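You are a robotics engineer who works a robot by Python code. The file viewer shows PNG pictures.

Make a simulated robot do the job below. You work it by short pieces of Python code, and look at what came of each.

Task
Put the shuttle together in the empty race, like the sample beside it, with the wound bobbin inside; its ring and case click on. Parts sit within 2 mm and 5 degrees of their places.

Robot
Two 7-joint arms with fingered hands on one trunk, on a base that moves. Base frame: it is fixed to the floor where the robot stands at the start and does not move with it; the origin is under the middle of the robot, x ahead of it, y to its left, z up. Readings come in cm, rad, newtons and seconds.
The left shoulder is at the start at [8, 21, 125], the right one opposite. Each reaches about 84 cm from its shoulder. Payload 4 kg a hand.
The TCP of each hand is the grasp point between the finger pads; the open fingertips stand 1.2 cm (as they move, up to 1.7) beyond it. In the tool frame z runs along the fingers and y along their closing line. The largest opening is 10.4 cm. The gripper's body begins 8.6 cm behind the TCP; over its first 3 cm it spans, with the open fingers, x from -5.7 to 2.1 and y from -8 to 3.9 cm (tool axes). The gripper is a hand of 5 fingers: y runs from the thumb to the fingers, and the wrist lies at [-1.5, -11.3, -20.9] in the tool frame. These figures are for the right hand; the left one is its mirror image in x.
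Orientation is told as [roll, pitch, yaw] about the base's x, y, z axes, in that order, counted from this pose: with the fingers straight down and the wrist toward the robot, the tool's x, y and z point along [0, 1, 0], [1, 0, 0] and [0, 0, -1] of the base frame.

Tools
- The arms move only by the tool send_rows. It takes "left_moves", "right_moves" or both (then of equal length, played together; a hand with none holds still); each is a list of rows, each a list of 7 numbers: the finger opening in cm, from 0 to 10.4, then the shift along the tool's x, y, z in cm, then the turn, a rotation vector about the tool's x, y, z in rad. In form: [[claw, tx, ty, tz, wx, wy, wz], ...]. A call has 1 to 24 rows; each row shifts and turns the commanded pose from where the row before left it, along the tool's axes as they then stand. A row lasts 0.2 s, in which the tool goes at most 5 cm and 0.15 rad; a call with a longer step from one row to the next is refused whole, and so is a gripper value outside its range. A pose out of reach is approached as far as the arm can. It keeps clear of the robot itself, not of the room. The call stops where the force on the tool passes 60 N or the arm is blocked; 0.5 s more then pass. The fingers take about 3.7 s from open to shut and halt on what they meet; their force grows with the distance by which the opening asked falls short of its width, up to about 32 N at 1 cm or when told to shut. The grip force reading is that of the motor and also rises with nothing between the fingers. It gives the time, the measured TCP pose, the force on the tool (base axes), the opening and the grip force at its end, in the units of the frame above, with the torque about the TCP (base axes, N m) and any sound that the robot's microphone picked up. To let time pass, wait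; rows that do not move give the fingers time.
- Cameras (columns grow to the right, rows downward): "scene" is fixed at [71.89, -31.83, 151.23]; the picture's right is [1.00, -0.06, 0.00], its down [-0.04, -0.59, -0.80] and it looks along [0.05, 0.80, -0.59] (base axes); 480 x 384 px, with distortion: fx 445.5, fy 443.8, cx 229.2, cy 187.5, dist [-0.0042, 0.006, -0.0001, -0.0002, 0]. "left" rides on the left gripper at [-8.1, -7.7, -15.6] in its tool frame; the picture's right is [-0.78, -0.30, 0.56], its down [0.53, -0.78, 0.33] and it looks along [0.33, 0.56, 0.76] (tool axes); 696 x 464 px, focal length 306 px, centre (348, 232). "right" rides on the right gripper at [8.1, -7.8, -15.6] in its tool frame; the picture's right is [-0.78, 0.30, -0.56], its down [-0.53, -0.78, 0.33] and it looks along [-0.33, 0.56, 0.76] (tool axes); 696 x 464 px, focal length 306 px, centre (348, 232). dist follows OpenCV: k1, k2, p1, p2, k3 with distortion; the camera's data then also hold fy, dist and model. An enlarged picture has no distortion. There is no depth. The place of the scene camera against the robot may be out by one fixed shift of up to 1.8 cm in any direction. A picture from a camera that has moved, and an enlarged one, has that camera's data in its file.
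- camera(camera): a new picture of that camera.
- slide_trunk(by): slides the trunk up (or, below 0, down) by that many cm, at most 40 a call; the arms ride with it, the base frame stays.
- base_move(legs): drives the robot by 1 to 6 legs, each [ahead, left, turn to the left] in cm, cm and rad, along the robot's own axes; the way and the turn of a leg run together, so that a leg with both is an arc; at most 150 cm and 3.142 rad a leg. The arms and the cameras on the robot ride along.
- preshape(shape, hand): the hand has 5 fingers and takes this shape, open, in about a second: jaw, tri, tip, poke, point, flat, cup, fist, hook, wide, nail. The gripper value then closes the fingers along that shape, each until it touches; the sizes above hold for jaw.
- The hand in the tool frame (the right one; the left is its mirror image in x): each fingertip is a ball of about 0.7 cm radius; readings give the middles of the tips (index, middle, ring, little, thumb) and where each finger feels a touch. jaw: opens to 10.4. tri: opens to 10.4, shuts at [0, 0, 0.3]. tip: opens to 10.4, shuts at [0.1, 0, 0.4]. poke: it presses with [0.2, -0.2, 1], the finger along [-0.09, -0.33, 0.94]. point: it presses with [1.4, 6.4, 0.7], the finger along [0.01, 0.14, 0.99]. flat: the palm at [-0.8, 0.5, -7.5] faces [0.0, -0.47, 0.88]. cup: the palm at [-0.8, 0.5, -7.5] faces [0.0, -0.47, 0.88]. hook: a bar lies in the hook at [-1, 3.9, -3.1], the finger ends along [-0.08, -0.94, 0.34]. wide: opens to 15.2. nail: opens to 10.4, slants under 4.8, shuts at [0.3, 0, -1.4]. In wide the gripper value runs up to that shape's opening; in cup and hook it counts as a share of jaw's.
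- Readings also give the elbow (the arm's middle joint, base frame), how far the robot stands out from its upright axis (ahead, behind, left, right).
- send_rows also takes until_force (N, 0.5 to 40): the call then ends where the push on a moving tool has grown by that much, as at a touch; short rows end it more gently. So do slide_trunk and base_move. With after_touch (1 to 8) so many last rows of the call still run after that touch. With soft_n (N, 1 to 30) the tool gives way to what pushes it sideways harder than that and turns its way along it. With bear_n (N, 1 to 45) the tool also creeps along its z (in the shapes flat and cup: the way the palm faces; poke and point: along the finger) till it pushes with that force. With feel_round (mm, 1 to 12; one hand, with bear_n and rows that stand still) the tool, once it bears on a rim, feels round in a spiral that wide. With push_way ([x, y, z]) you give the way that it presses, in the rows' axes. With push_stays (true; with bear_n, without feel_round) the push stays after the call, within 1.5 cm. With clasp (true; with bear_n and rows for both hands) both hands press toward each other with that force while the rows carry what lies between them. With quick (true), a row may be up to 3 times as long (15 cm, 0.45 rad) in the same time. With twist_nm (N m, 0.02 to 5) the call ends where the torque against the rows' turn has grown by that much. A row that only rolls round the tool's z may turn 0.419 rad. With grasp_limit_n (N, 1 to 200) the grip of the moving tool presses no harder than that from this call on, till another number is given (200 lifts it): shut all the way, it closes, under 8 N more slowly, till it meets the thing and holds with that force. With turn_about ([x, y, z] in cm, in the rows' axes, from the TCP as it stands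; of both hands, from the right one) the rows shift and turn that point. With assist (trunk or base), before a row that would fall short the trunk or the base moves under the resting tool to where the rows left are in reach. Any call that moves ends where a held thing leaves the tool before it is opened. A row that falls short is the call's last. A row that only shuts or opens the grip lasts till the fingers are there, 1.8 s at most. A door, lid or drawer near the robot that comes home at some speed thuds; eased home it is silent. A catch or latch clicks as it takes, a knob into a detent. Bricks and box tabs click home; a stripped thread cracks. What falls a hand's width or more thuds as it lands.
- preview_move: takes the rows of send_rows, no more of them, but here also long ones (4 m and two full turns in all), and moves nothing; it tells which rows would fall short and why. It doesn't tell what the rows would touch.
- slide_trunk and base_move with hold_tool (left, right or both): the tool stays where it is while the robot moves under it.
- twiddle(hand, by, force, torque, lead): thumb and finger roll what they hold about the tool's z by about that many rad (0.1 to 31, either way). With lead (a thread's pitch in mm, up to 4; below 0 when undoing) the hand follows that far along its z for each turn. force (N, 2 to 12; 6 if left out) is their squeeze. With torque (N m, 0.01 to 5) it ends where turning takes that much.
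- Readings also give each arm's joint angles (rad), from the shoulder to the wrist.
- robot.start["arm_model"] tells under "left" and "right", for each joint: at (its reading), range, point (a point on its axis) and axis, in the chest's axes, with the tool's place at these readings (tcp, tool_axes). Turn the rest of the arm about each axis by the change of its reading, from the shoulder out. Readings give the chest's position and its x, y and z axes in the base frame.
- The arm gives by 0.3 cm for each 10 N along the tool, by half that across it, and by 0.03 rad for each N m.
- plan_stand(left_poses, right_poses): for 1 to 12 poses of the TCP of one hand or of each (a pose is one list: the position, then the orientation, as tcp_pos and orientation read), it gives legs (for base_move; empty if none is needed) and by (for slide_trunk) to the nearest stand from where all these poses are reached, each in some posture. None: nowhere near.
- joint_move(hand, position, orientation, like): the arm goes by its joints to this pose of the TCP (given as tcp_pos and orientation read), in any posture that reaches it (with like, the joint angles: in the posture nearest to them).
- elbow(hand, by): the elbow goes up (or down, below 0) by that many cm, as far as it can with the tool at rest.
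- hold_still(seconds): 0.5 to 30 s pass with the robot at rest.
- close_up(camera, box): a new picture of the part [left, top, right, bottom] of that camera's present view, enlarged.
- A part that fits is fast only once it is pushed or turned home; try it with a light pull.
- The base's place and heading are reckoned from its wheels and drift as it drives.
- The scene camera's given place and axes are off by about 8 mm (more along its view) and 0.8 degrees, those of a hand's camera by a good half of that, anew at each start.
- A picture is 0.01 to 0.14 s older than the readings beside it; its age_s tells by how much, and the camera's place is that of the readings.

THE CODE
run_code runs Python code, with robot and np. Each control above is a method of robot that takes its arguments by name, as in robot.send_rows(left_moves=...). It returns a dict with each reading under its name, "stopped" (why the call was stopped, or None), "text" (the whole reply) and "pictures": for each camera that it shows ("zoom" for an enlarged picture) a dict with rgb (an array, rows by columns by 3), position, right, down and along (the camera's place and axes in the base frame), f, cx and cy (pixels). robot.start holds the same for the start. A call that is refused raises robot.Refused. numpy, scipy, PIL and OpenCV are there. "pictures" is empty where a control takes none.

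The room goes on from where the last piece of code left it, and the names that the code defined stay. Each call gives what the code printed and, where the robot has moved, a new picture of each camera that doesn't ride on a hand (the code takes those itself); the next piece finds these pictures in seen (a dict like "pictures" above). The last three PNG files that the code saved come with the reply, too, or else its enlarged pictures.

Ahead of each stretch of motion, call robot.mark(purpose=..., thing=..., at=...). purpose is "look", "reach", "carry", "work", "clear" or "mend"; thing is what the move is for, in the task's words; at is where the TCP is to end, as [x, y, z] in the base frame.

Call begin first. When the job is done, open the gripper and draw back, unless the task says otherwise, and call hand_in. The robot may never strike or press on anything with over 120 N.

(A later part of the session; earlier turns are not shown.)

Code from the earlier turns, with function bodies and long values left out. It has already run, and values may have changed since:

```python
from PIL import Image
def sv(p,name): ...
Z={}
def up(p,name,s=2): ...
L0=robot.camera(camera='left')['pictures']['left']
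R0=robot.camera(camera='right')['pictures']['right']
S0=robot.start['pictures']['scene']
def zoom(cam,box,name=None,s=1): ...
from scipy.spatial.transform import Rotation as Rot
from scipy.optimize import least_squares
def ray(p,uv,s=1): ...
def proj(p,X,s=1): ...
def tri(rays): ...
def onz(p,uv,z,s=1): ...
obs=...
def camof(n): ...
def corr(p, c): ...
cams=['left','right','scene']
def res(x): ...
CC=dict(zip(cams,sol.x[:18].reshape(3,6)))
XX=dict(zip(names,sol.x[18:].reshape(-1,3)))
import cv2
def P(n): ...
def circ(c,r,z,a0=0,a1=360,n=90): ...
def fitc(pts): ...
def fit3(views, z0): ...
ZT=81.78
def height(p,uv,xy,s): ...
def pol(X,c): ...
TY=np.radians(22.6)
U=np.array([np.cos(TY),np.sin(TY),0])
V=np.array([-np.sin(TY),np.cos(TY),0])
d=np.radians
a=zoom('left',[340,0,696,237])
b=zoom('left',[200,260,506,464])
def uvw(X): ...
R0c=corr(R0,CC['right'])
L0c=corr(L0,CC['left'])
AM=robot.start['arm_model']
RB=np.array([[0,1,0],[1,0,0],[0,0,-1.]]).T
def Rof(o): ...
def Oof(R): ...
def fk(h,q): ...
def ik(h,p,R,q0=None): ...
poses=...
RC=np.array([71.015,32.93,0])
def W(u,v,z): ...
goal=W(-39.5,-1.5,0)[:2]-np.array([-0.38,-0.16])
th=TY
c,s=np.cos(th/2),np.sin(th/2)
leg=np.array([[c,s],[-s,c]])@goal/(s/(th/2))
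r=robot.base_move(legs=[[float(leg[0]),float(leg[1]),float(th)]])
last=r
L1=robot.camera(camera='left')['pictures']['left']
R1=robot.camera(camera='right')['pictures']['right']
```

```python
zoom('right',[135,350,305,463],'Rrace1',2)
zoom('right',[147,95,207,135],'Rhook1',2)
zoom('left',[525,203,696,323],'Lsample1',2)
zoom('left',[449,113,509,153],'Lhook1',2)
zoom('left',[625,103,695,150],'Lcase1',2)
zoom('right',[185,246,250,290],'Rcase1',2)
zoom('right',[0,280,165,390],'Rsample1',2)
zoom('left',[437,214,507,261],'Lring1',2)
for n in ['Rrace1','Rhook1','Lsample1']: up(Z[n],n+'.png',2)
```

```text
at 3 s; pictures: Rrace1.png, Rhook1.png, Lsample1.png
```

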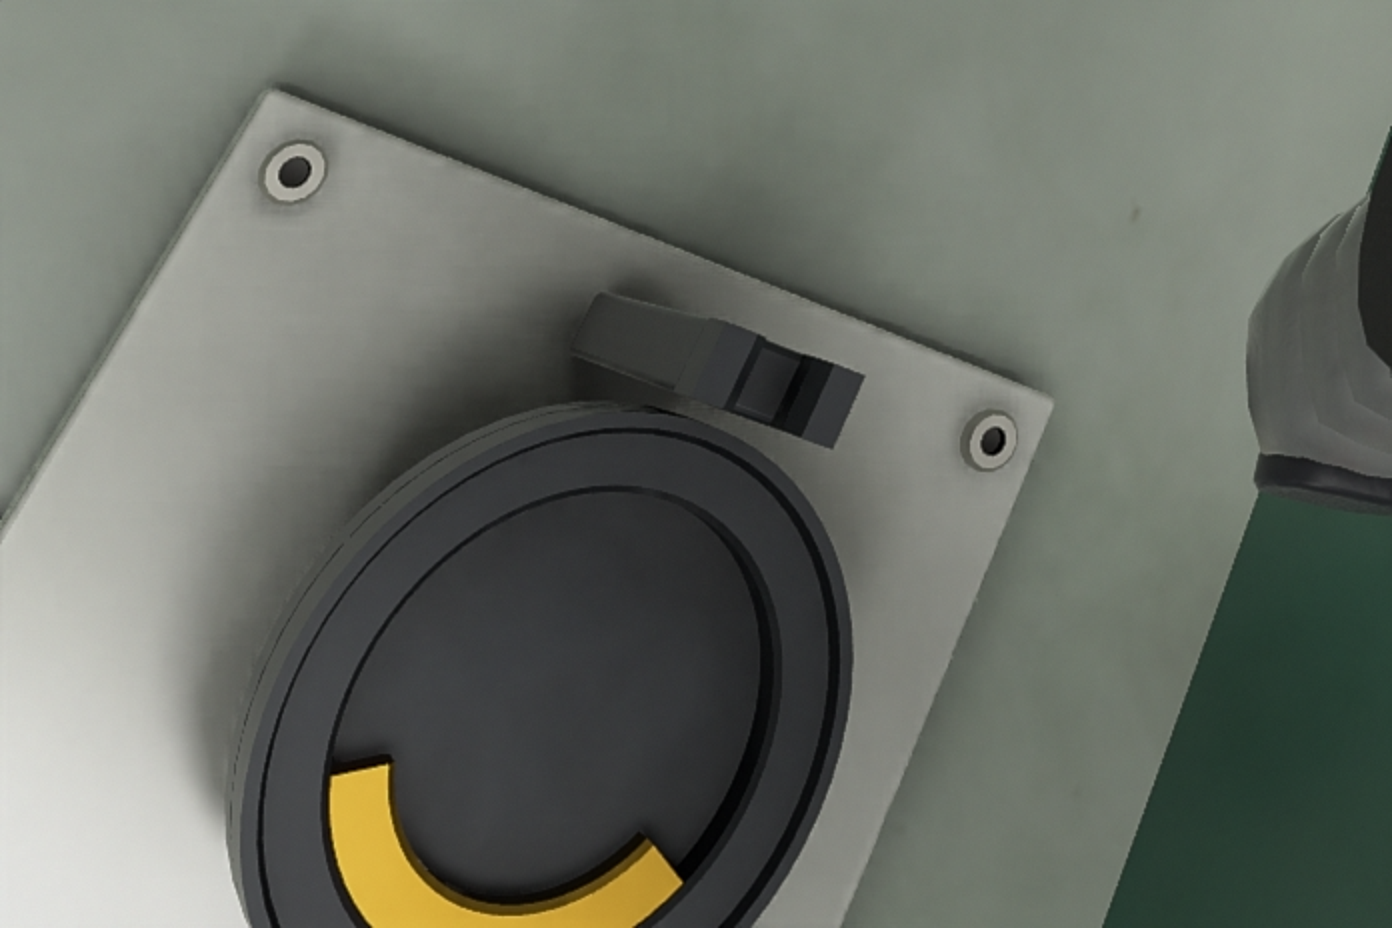

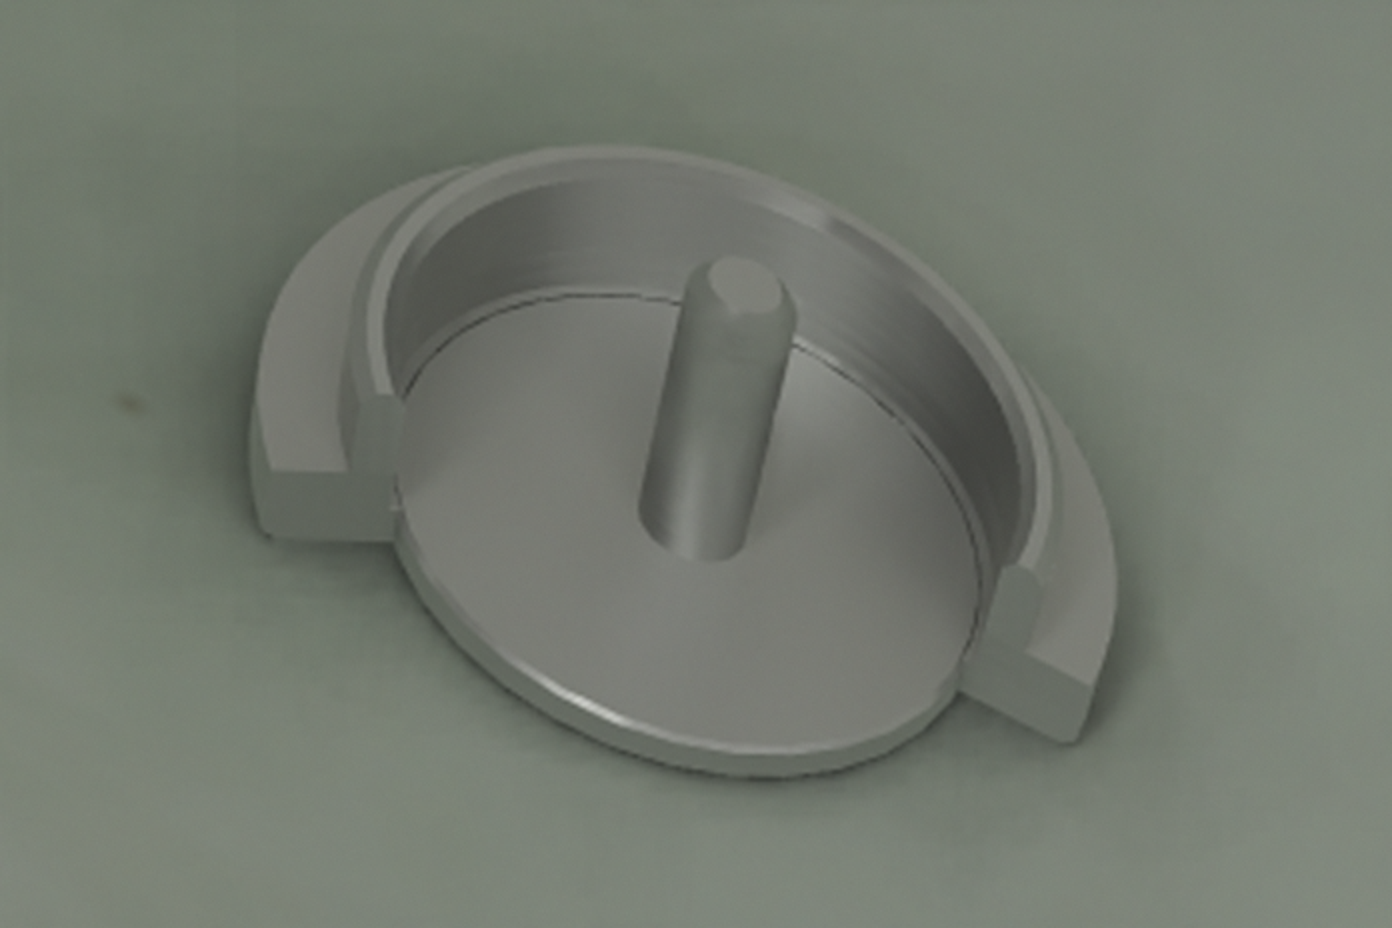

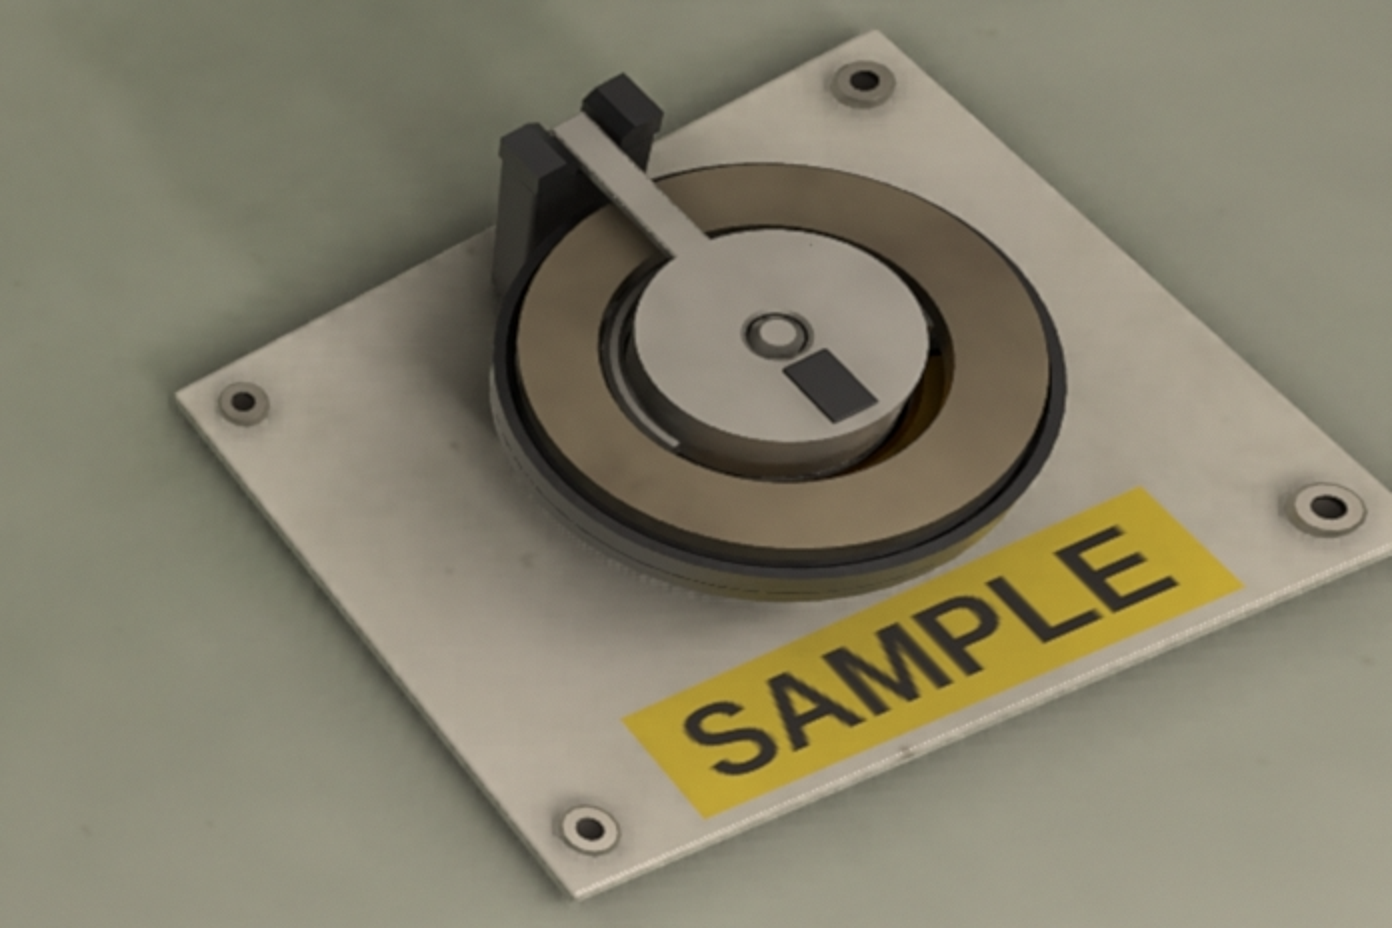

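View /workdir/runs/start0/Lhook1.png

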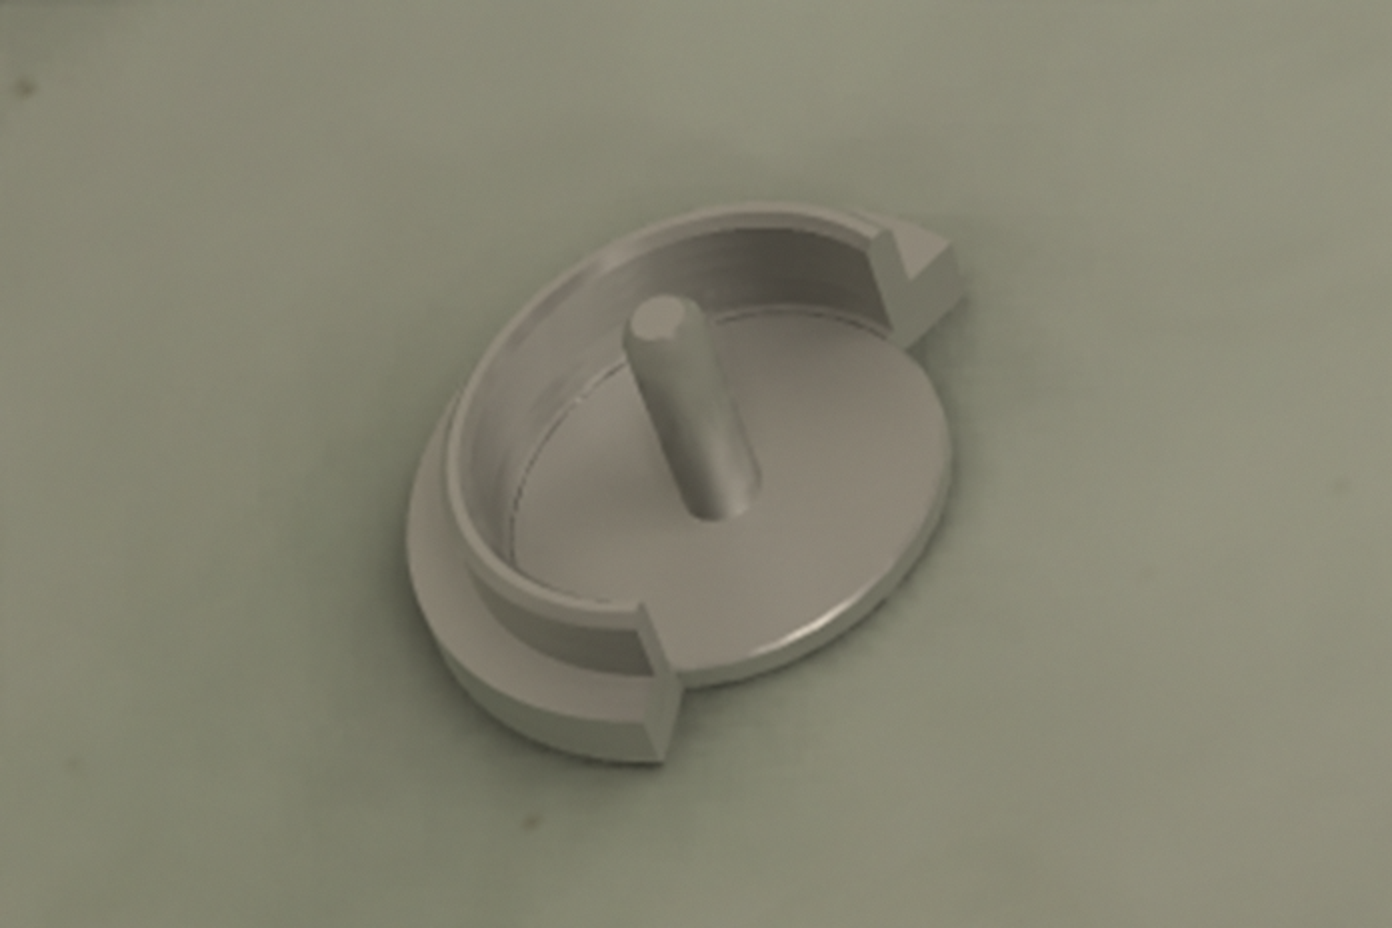

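```python
def grid(ns,name):
    a=[Z[n]['rgb'] for n in ns]
    Image.fromarray(np.vstack([np.hstack(a[:2]),np.hstack(a[2:4])])).save(name)
grid(['Lcase1','Rcase1','Rsample1','Lring1'],'g.png')
```

```text
at 3 s; pictures: g.png
```

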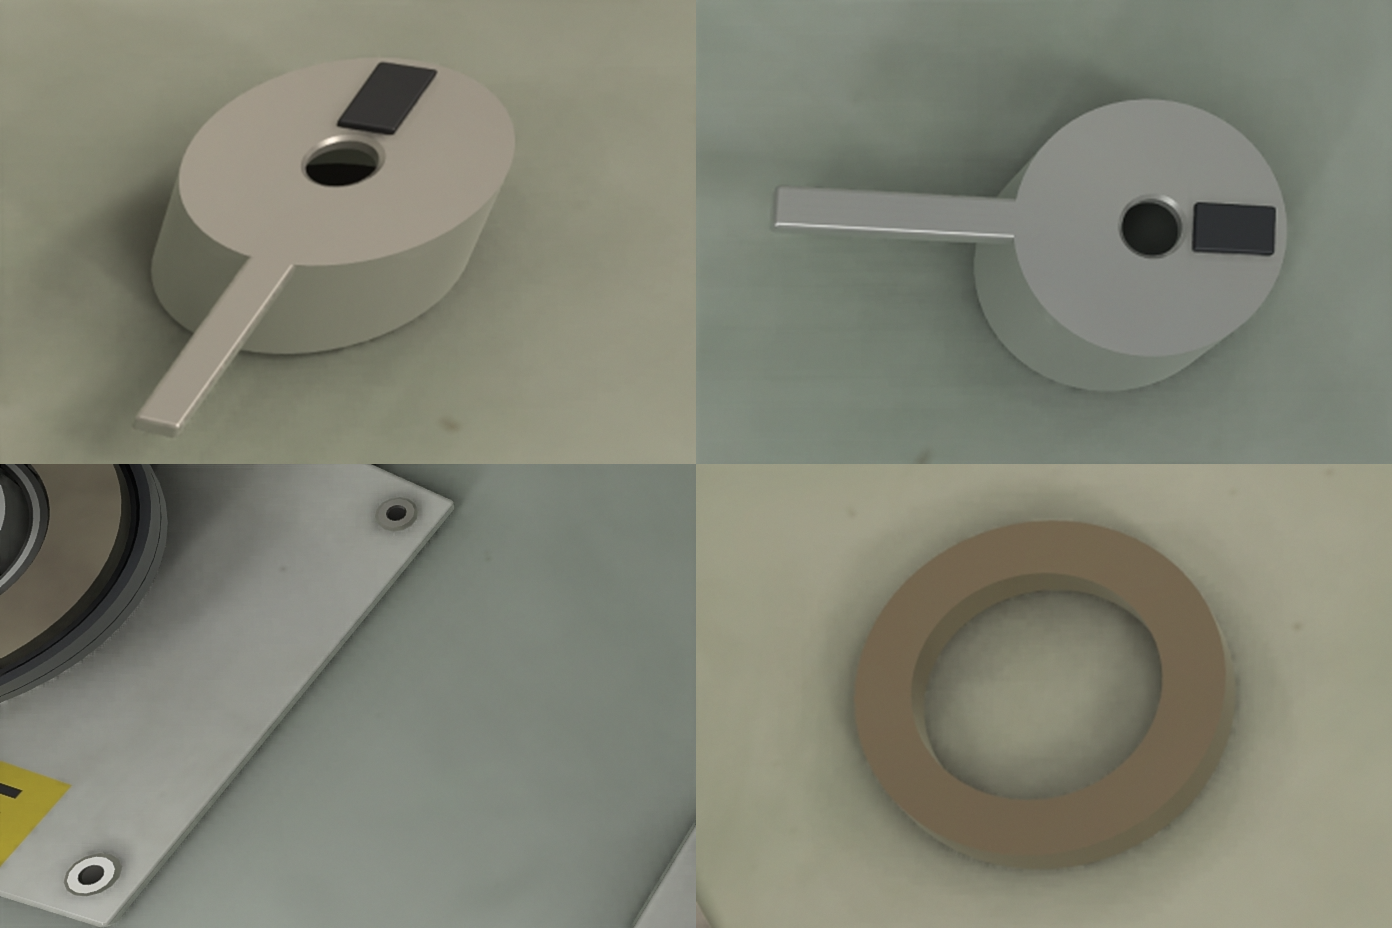

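```python
def add(n,s,**kw):
    for k,uv in kw.items(): obs.setdefault(k,[]).append((n,uv,s))
add('Rrace1',2,sD=(294.5,172),sC=(993,441),d1o=(331,776),d1i=(388,764),d2i=(652,845),d2o=(682,883),sp3=(1136,213))
add('Rrace',2,sp3=(1201,429));add('Lrace',2,sp3=(531,100))
add('Rhook1',2,hp=(744,285),h1=(270,471),h2=(1092,686),h1i=(349,472),h2i=(1026,651),sp4=(129,403))
add('Lhook1',2,hp=(658,318),h1=(644,723),h2=(951,244),h1i=(656,677),h2i=(910,280),sp4=(532,822))
add('hook',2,hp=(482,226),h1=(270,333),h2=(605,457),h1i=(308,337),h2i=(583,440),sp4=(245,330))
add('Lsample1',2,tA=(590,829),tB=(1328,507),tC=(864,80),tD=(243,401),spin=(778,331))
add('Lcase1',1,ch=(343.5,160.5),cf1=(175,427),cf2=(134,421),speck=(450,424))
add('Rcase1',1,ch=(1152-696,226.5),cf1=(775-696,224),cf2=(779-696,186),speck=(923-696,457))
add('Rsample1',1,tC=(396.5,513-464),tB=(91,874.5-464))
obs['spin']=[('Lsample2',(475,372),2),('sample2',(385,225),2),('Lsample1',(778,331),2)]
START={n for n in Z if not n.endswith('1') or n in('Lt1','Rt1')}
groups=[['sA','sB','sC','sD','tA','tB','tC','tD'],['pA','pB','pC','pD'],['d1o','d1i','d2i','d2o'],['bw','be'],['ch','cf1','cf2'],['speck','sp3','sp4'],['h1','h2','h1i','h2i']]
def stn(n): return (camof(n),)+(tuple(np.round(Z[n]['position'],2)) if camof(n)!='scene' else ())
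def basefix(q,b):
    R=Rot.from_euler('z',b[2]).as_matrix();q=dict(q);c=np.array([35,16,0.])
    q['position']=R@(q['position']-c)+c+[b[0],b[1],0]
    for k in('right','down','along'): q[k]=R@q[k]
    return q
SC0={k:S0[k] for k in('position','right','down','along')}
def mk(n,C,b,E):
    p=Z[n];c=camof(n)
    if c=='scene': return corr({**p,**SC0},C[c])
    q=corr(p,C[c]+E.get(stn(n),0))
    return basefix(q,b) if n in START else q
BB=np.zeros(3);EE={}
def BA(verbose=True):
    global CC,BB,EE,XX
    names=[k for k in obs if len({stn(o[0]) for o in obs[k]})>1]
    pics=sorted({o[0] for k in names for o in obs[k]})
    sts=sorted({stn(n) for n in pics if camof(n)!='scene'})
    per={n:([names.index(k) for k in names for o in obs[k] if o[0]==n],np.array([np.array(o[1])/o[2] for k in names for o in obs[k] if o[0]==n])) for n in pics}
    X0=np.array([tri([ray(mk(n,CC,BB,EE),uv,s) for n,uv,s in obs[k]])[0] for k in names])
    def un(x): return dict(zip(cams,x[:18].reshape(3,6))),x[18:21],dict(zip(sts,x[21:21+6*len(sts)].reshape(-1,6))),x[21+6*len(sts):].reshape(-1,3)
    def res(x):
        C,b,E,X=un(x);r=[]
        for n in pics:
            q=mk(n,C,b,E);i,uv=per[n]
            dist=np.linalg.norm(X[i]-q['position'],axis=1)[:,None]
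            r.append(((proj(q,X[i])-uv)/q['f']/np.hypot(0.0003,0.015/dist)).ravel())
        for g in groups:
            z=np.array([X[names.index(k),2] for k in g if k in names]); r.append((z-z.mean())/0.015)
        for c,(sp,sr) in zip(cams,[(0.3,0.005),(0.3,0.005),(1.5,0.012)]): r+=[C[c][:3]/sp,C[c][3:]/sr]
        r.append(b/[1,1,0.02])
        for e in E.values(): r+=[e[:3]/0.06,e[3:]/0.002]
        return np.concatenate(r)
    sol=least_squares(res,np.r_[np.concatenate([CC[c] for c in cams]),BB,np.concatenate([EE.get(s,np.zeros(6)) for s in sts]),X0.ravel()],loss='soft_l1',f_scale=2,x_scale='jac')
    CC,BB,EE,X=un(sol.x);XX=dict(zip(names,X))
    print('cost',sol.cost,CC,BB)
    if verbose:
        for s in sts: print([float(v) if i else v for i,v in enumerate(s)],EE[s])
        for k in names: print(k,XX[k],[round(float(np.linalg.norm(proj(P(n),XX[k],s)-uv)),1) for n,uv,s in obs[k]])
def P(n): return mk(n,CC,BB,EE)
BA()
for k in ['h1','h2','h1i','h2i']: print(k,pol(XX[k],XX['hp']))
```

```text
cost 28.642295938522025 {'left': array([ 0.086, -0.078, -0.098, -0.004, -0.001, -0.003]), 'right': array([-0.103, -0.138,  0.003, -0.001,  0.004, -0.   ]), 'scene': array([-1.462,  1.372, -0.105,  0.002,  0.018, -0.   ])} [-0.033  0.141 -0.014]
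['left', 33.76, 33.85, 131.65] [-0.024 -0.002 -0.023  0.     0.    -0.001]
['left', 55.16, 60.54, 131.78] [ 0.028 -0.001  0.019 -0.001 -0.001  0.001]
['right', 41.48, 11.51, 123.11] [ 0.008  0.002  0.005 -0.001  0.001  0.   ]
['right', 70.58, 42.5, 123.1] [-0.013 -0.008 -0.005  0.001 -0.001 -0.   ]
sA [65.381 35.812 83.067] [0.4, 0.1, 0.2]
sB [69.217 26.225 83.064] [0.2, 0.0, 0.2]
sC [76.967 29.329 83.064] [3.2, 1.7, 0.4, 0.7]
sD [73.128 38.914 83.068] [0.6, 0.3, 0.5]
pA [64.385 36.206 82.742] [2.3, 0.8, 1.0]
pB [68.81  25.227 82.734] [1.6, 0.7, 0.8]
pC [77.946 28.891 82.739] [0.4, 0.2, 0.5]
pD [73.528 39.884 82.744] [1.0, 0.3]
d1o [69.475 34.121 87.534] [1.0, 0.2, 1.3, 0.9]
d1i [69.893 33.731 87.532] [0.8, 0.3, 5.1, 1.1]
d2i [71.059 30.815 87.537] [0.3, 0.5, 1.6, 0.4]
d2o [71.016 30.25  87.534] [0.5, 0.6, 1.6, 0.3]
tA [61.292 56.599 83.064] [0.3, 0.4, 0.1]
tB [65.151 47.033 83.063] [0.6, 0.5, 0.3, 0.5]
tC [72.889 50.144 83.063] [0.8, 0.8, 0.5, 0.1]
bw [104.144  19.679  83.767] [0.2, 0.3, 0.2]
be [94.927 14.884 83.765] [0.8, 0.5, 0.3]
ch [84.387 44.039 84.087] [1.3, 2.7, 1.0, 1.2]
cf1 [81.212 46.566 84.07 ] [0.4, 0.8, 0.7, 1.1]
cf2 [81.489 46.898 84.067] [1.2, 1.5, 2.4, 2.6]
speck [81.322 43.538 82.006] [1.3, 0.7, 0.8, 1.1]
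spin [67.103 53.348 89.504] [3.0, 2.2, 0.4]
sp3 [80.654 29.598 81.993] [0.4, 0.6, 0.3]
hp [93.126 65.076 84.529] [0.6, 0.6, 0.5]
h1 [91.013 65.903 82.633] [0.1, 0.5, 2.1]
h2 [94.353 63.168 82.636] [1.0, 0.6, 1.7]
h1i [91.398 65.764 82.633] [0.3, 0.8, 1.9]
h2i [94.153 63.499 82.638] [0.4, 0.6, 2.0]
sp4 [90.919 66.891 81.998] [0.6, 0.8, 1.3]
h1 (np.float64(2.269), np.float64(158.6))
h2 (np.float64(2.268), np.float64(-57.3))
h1i (np.float64(1.86), np.float64(158.3))
h2i (np.float64(1.882), np.float64(-56.9))
at 3 s; pictures: none, as the robot has not moved
```

```python
from scipy.spatial.transform import Slerp
ZT=82.0;TY=d(21.83);U=np.array([np.cos(TY),np.sin(TY),0]);V=np.array([-np.sin(TY),np.cos(TY),0])
RC=np.mean([XX[k] for k in('sA','sB','sC','sD')],0)*[1,1,0]
def pose(h): return np.array(last[h+'_tcp_pos'],float),Rof(last[h+'_orientation'])
def bez(pts,t):
    pts=[np.array(p,float) for p in pts]
    while len(pts)>1: pts=[a*(1-t)+b*t for a,b in zip(pts[:-1],pts[1:])]
    return pts[0]
def plan(h,p1,R1,g,via=(),v=3.5,w=0.12,n=None,rspan=(0,1),ease=True):
    p0,R0=pose(h)
    if R1 is None: R1=R0
    rv=Rot.from_matrix(R0.T@R1).as_rotvec()
    ts=np.linspace(0,1,200);C=np.array([bez([p0,*via,p1],t) for t in ts]);L=np.r_[0,np.cumsum(np.linalg.norm(np.diff(C,axis=0),axis=1))]+ts*1e-9
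    for N in ([n] if n else range(1,25)):
        s=np.linspace(0,1,N+1)
        if ease: s=0.3*s+0.7*(3*s**2-2*s**3)
        ps=[bez([p0,*via,p1],np.interp(x*L[-1],L,ts)) for x in s]
        Rs=[R0@Rot.from_rotvec(rv*np.clip((x-rspan[0])/(rspan[1]-rspan[0]),0,1)).as_matrix() for x in s]
        rows=[[float(g(s[i+1]) if callable(g) else g),*map(float,Rs[i].T@(ps[i+1]-ps[i])),*map(float,Rot.from_matrix(Rs[i].T@Rs[i+1]).as_rotvec())] for i in range(N)]
        a=np.array(rows)
        if np.linalg.norm(a[:,1:4],axis=1).max()<=v and np.linalg.norm(a[:,4:],axis=1).max()<=w: break
    return rows
def show(r,h):
    o='right' if h=='left' else 'left'
    print('\n'.join(l for l in r['text'].split('\n') if not l.startswith((o+'_','trunk','robot x','stands','chest'))));print('stopped:',r['stopped']);print()
def send(h,rows,quiet=False,**kw):
    global last
    last=robot.send_rows(**{h+'_moves':rows},**kw)
    if not quiet: show(last,h)
    return last
def Ry(deg): return Rof([0,0,np.radians(deg)])
BOB=XX['bw'].copy();HK=XX['hp'].copy()
pr=np.array([BOB[0],BOB[1],90.0]);pl=np.array([HK[0],HK[1],88.0])
robot.mark(purpose='reach',thing='wound bobbin',at=pr.tolist())
last=robot.preshape(shape='tri',hand='right');show(last,'right')
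rr=plan('right',pr,Ry(22),4.5,via=[pr+[0,0,10]]);print(len(rr),robot.preview_move(right_moves=rr)['text'])
rl=plan('left',pl,Ry(40),2.2,via=[pl+[-3,0,12]]);print(len(rl),robot.preview_move(left_moves=rl)['text'])
```

```text
time: 4.2
right_tcp_pos: [80.57, 37.5, 107.45]
right_orientation: [-0.001, 0.001, 0.375]
right_wrist_force: [0.4, -0.3, -0.5]
right_wrist_torque: [-0.05, 0.03, 0.04]
right_finger_gap: 10.21
right_grasp_force: 0.0
right_shape: tri
right_fingertips: [[0.89, 5.81, 0.29], [-0.9, 5.88, 0.45], [-2.42, -0.68, -5.18], [-3.61, -0.85, -5.51], [-0.09, -5.96, 0.2]]
right_joint angles: [-0.188, 0.956, -0.648, 1.663, 0.106, -1.986, 0.806]
right_elbow: [72.1, 11.63, 106.43]
stopped: None

14 every row is in reach
right fingertips at the last pose, as now bent (base frame): [[109.2, 22.7, 89.8], [110.0, 21.1, 89.7], [104.5, 17.1, 95.3], [104.7, 16.0, 95.6], [98.7, 17.5, 89.9]]
18 every row is in reach
left fingertips at the last pose, as now bent (base frame): [[98.0, 68.1, 87.8], [96.9, 69.5, 87.7], [95.9, 70.9, 88.1], [94.7, 71.8, 90.0], [88.6, 61.1, 87.9]]
at 4 s; pictures: scene
```

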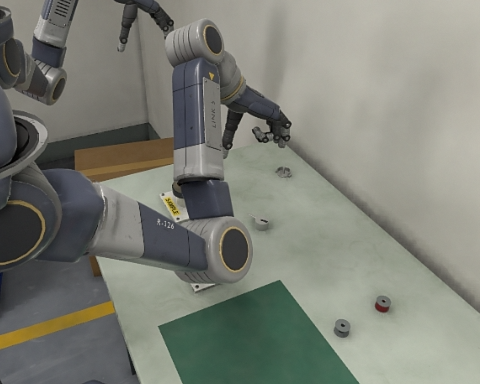

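```python
send('right',rr)
robot.mark(purpose='reach',thing='shuttle hook',at=pl.tolist())
last=robot.preshape(shape='tip',hand='left');show(last,'left')
send('left',plan('left',pl,Ry(40),2.0,via=[pl+[-3,0,12]]))
def hands(name='hands.png'):
    a=robot.camera(camera='left')['pictures']['left']; b=robot.camera(camera='right')['pictures']['right']
    Image.fromarray(np.vstack([a['rgb'],b['rgb']])).save(name);return a,b
L2,R2=hands()
def zat(cam,X,half,name,s=2):
    p=robot.camera(camera=cam)['pictures'][cam]
    q=corr({**p,**SC0},CC[cam]) if cam=='scene' else corr(p,CC[cam])
    uv=proj(q,X);dist=(np.array(X)-q['position'])@q['along'];H,Wd=p['rgb'].shape[:2]
    hh=min(half/dist*q['f'],H/2-1);hw=hh*Wd/H
    u=np.clip(uv[0],hw,Wd-hw);v=np.clip(uv[1],hh,H-hh)
    return zoom(cam,[u-hw,v-hh,u+hw,v+hh],name,s)
zat('left',HK+[0,0,0.5],4.0,'Lhook2');zat('right',BOB+[-4,-2,0],6,'Rbob2')
print(seen['scene']['position'])
```

```text
time: 8.1
right_tcp_pos: [104.23, 19.79, 90.03]
right_orientation: [-0.002, 0.007, 0.388]
right_wrist_force: [0.3, 0.5, -0.1]
right_wrist_torque: [0.03, 0.01, 0.02]
right_finger_gap: 4.58
right_grasp_force: 0.1
right_shape: tri
right_fingertips: [[0.83, 2.91, 0.43], [-0.94, 3.03, 0.48], [-2.47, -0.6, -5.52], [-3.65, -0.79, -6.25], [0.02, -3.17, 0.29]]
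right_joint angles: [0.361, 0.723, -0.527, 1.208, 0.262, -1.206, 0.143]
right_elbow: [69.77, -0.83, 101.61]
right joints allow a turn about the tool's z of: [1.745, -1.396]
stopped: None

time: 9.0
left_tcp_pos: [59.3, 70.81, 116.08]
left_orientation: [-0.002, 0.004, 0.378]
left_wrist_force: [0.3, 1.2, -0.1]
left_wrist_torque: [0.0, -0.01, 0.01]
left_finger_gap: 10.3
left_grasp_force: 0.0
left_shape: tip
left_fingertips: [[-0.08, 5.78, 0.38], [0.87, -0.3, -4.52], [2.48, -0.75, -5.21], [3.69, -0.91, -5.74], [0.08, -5.85, 0.19]]
left_joint angles: [1.185, 1.115, -0.466, 1.82, 1.033, -2.014, 0.019]
left_elbow: [34.95, 65.14, 110.15]
stopped: None

time: 13.7
left_tcp_pos: [93.2, 64.87, 88.12]
left_orientation: [-0.005, -0.002, 0.691]
left_wrist_force: [0.1, 0.1, 0.2]
left_wrist_torque: [-0.04, -0.02, -0.02]
left_finger_gap: 2.03
left_grasp_force: 0.0
left_shape: tip
left_fingertips: [[-0.04, 1.76, 0.39], [0.91, -0.2, -4.73], [2.53, -0.71, -5.57], [3.58, -0.79, -6.24], [0.02, -1.86, 0.31]]
left_joint angles: [0.372, 1.023, -0.993, 0.808, 0.391, -1.021, 0.717]
left_elbow: [53.02, 57.24, 108.63]
left joints allow a turn about the tool's z of: [1.047, -0.873]
stopped: None

[ 71.89 -31.84 151.23]
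at 14 s; pictures: scene, hands.png, Lhook2.png, Rbob2.png
```

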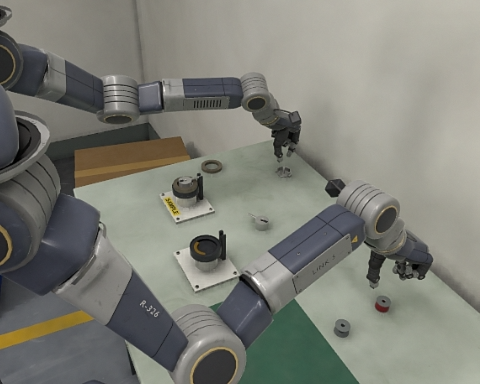

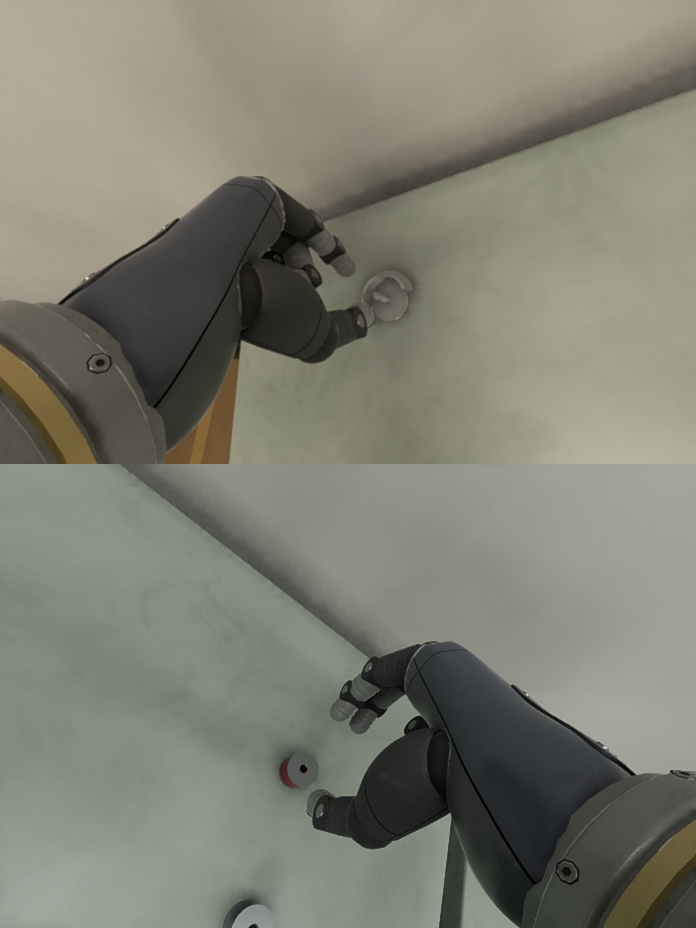

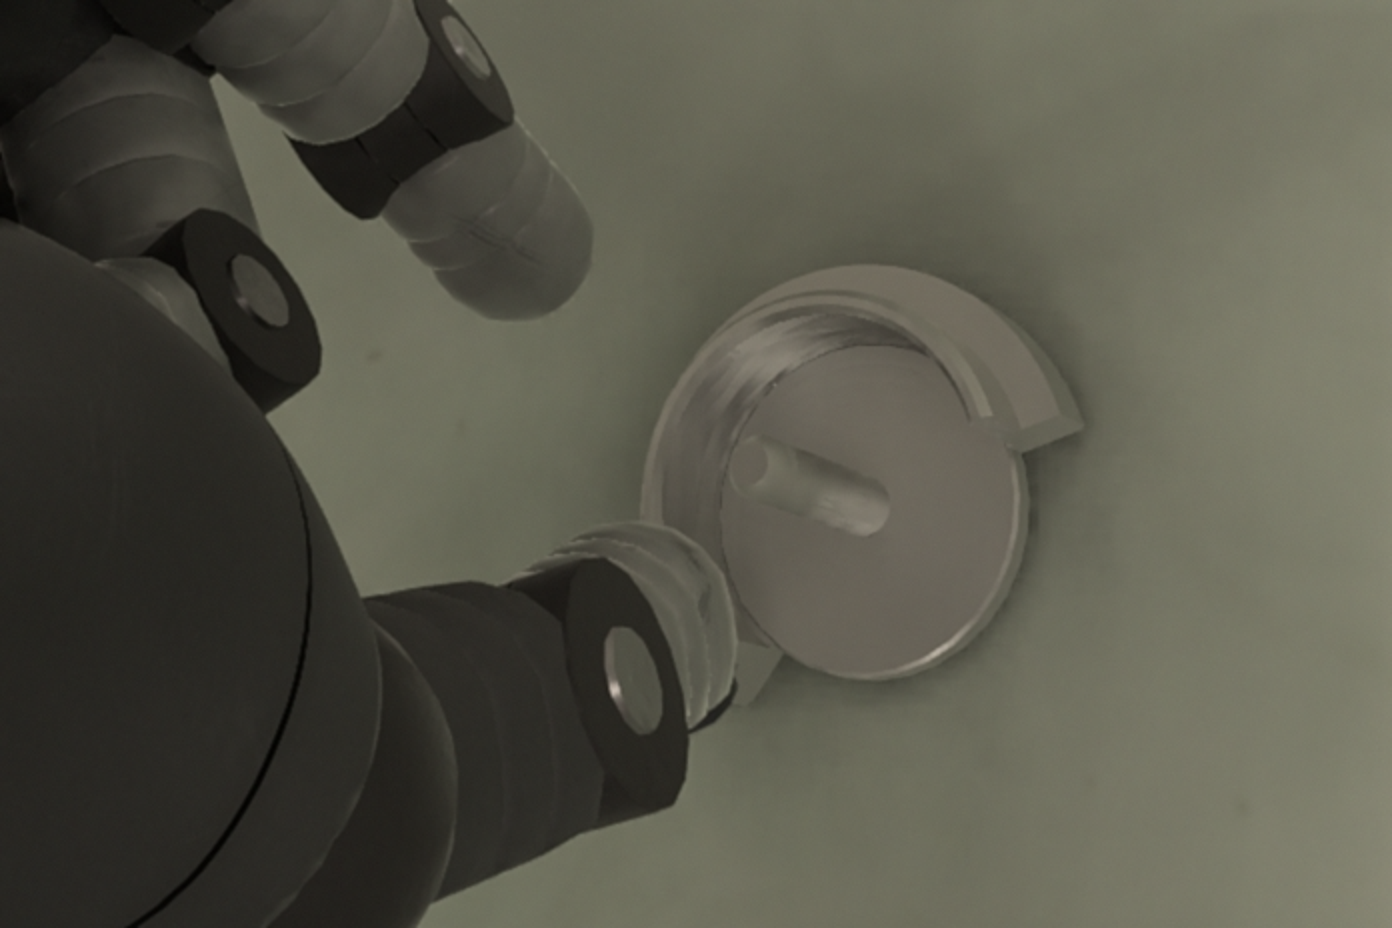

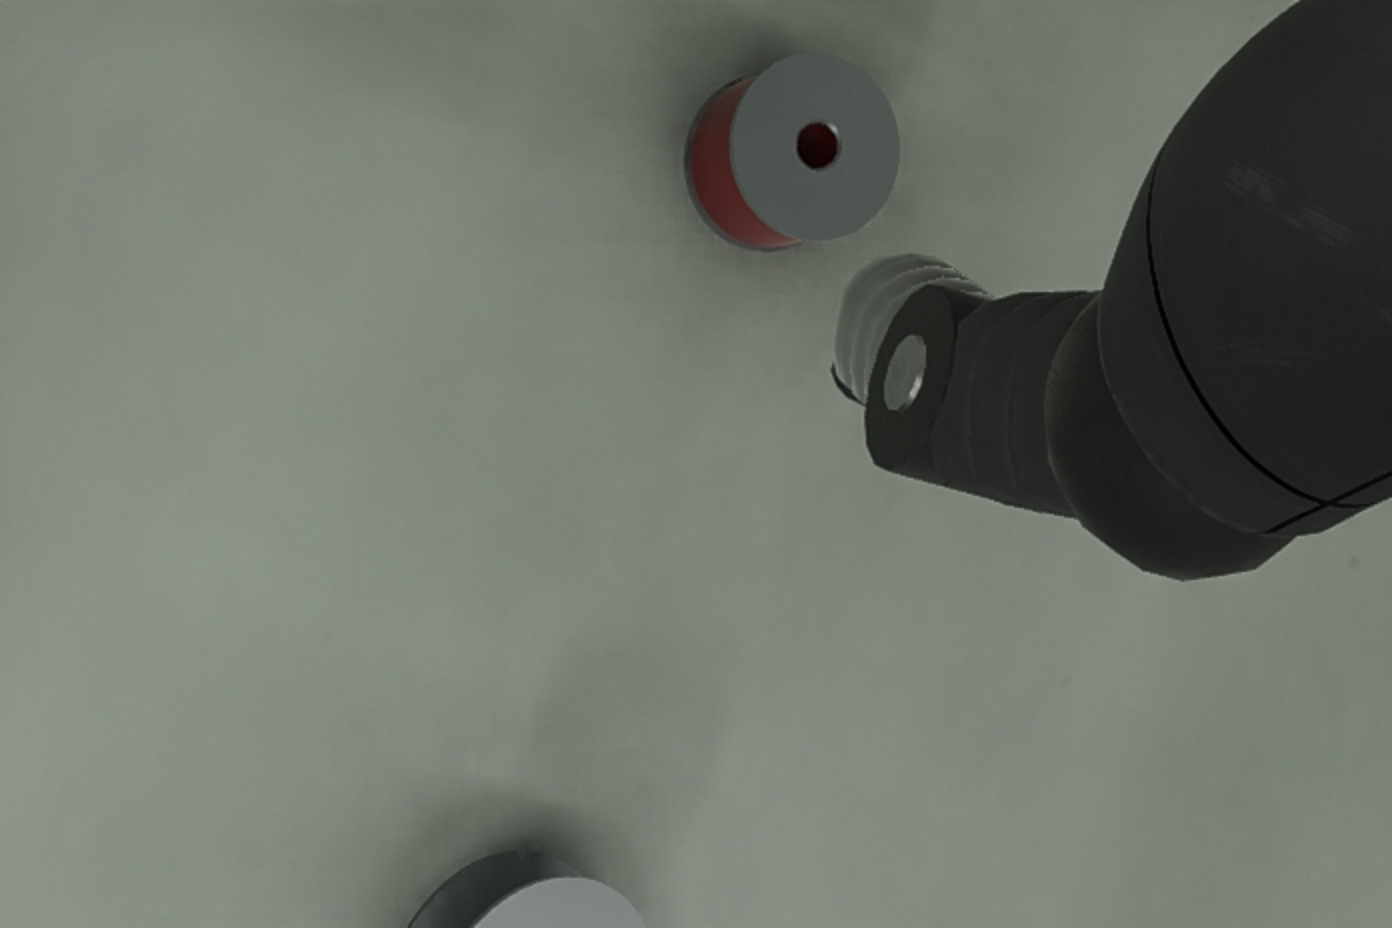

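```python
def tips(h,r=None):
    r=r or last;p=np.array(r[h+'_tcp_pos']);R=Rof(r[h+'_orientation']);return p+np.array(r[h+'_fingertips'])@R.T
def overlay(n,curves=(),balls=(),pts=(),s=2,name=None,q=None,gain=1.0,rb=0.7):
    q=q or P(n);im=cv2.resize(np.clip(Z[n]['rgb']*gain,0,255).astype('uint8'),None,fx=s,fy=s,interpolation=cv2.INTER_CUBIC)
    I=lambda uv:tuple(int(round((x-0.5)*16)) for x in uv)
    for c in curves:
        for uv in proj(q,c,s): cv2.circle(im,I(uv),16,(0,255,0),-1,cv2.LINE_AA,4)
    for b in balls:
        v=b-q['position'];v/=np.linalg.norm(v);e1=np.cross(v,[0,0,1]);e1/=np.linalg.norm(e1);e2=np.cross(v,e1)
        for a in np.linspace(0,2*np.pi,40): cv2.circle(im,I(proj(q,b+rb*(e1*np.cos(a)+e2*np.sin(a)),s)),16,(255,255,0),-1,cv2.LINE_AA,4)
    for X in pts: cv2.circle(im,I(proj(q,X,s)),40,(255,0,0),-1,cv2.LINE_AA,4)
    Image.fromarray(im).save(name or n+'_o.png')
ST={}
zat('scene',HK+[0,0,1.5],4.2,'Shook2');zat('scene',BOB+[0,0,3.5],5.5,'Sbob2');zat('right',pose('right')[0]+[0,0,1],4.5,'Rtips2')
for n in('Shook2','Sbob2','Rtips2','Lhook2'): ST[n]=last
overlay('Shook2',balls=tips('left')[[0,4]],pts=[XX[k] for k in('hp','h1','h2')])
overlay('Lhook2',balls=tips('left')[[0,4]],pts=[XX[k] for k in('hp','h1','h2')],gain=1.4)
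overlay('Sbob2',balls=tips('right')[[0,1,4]],pts=[BOB])
```

```text
at 14 s; pictures: Shook2_o.png, Lhook2_o.png, Sbob2_o.png
```

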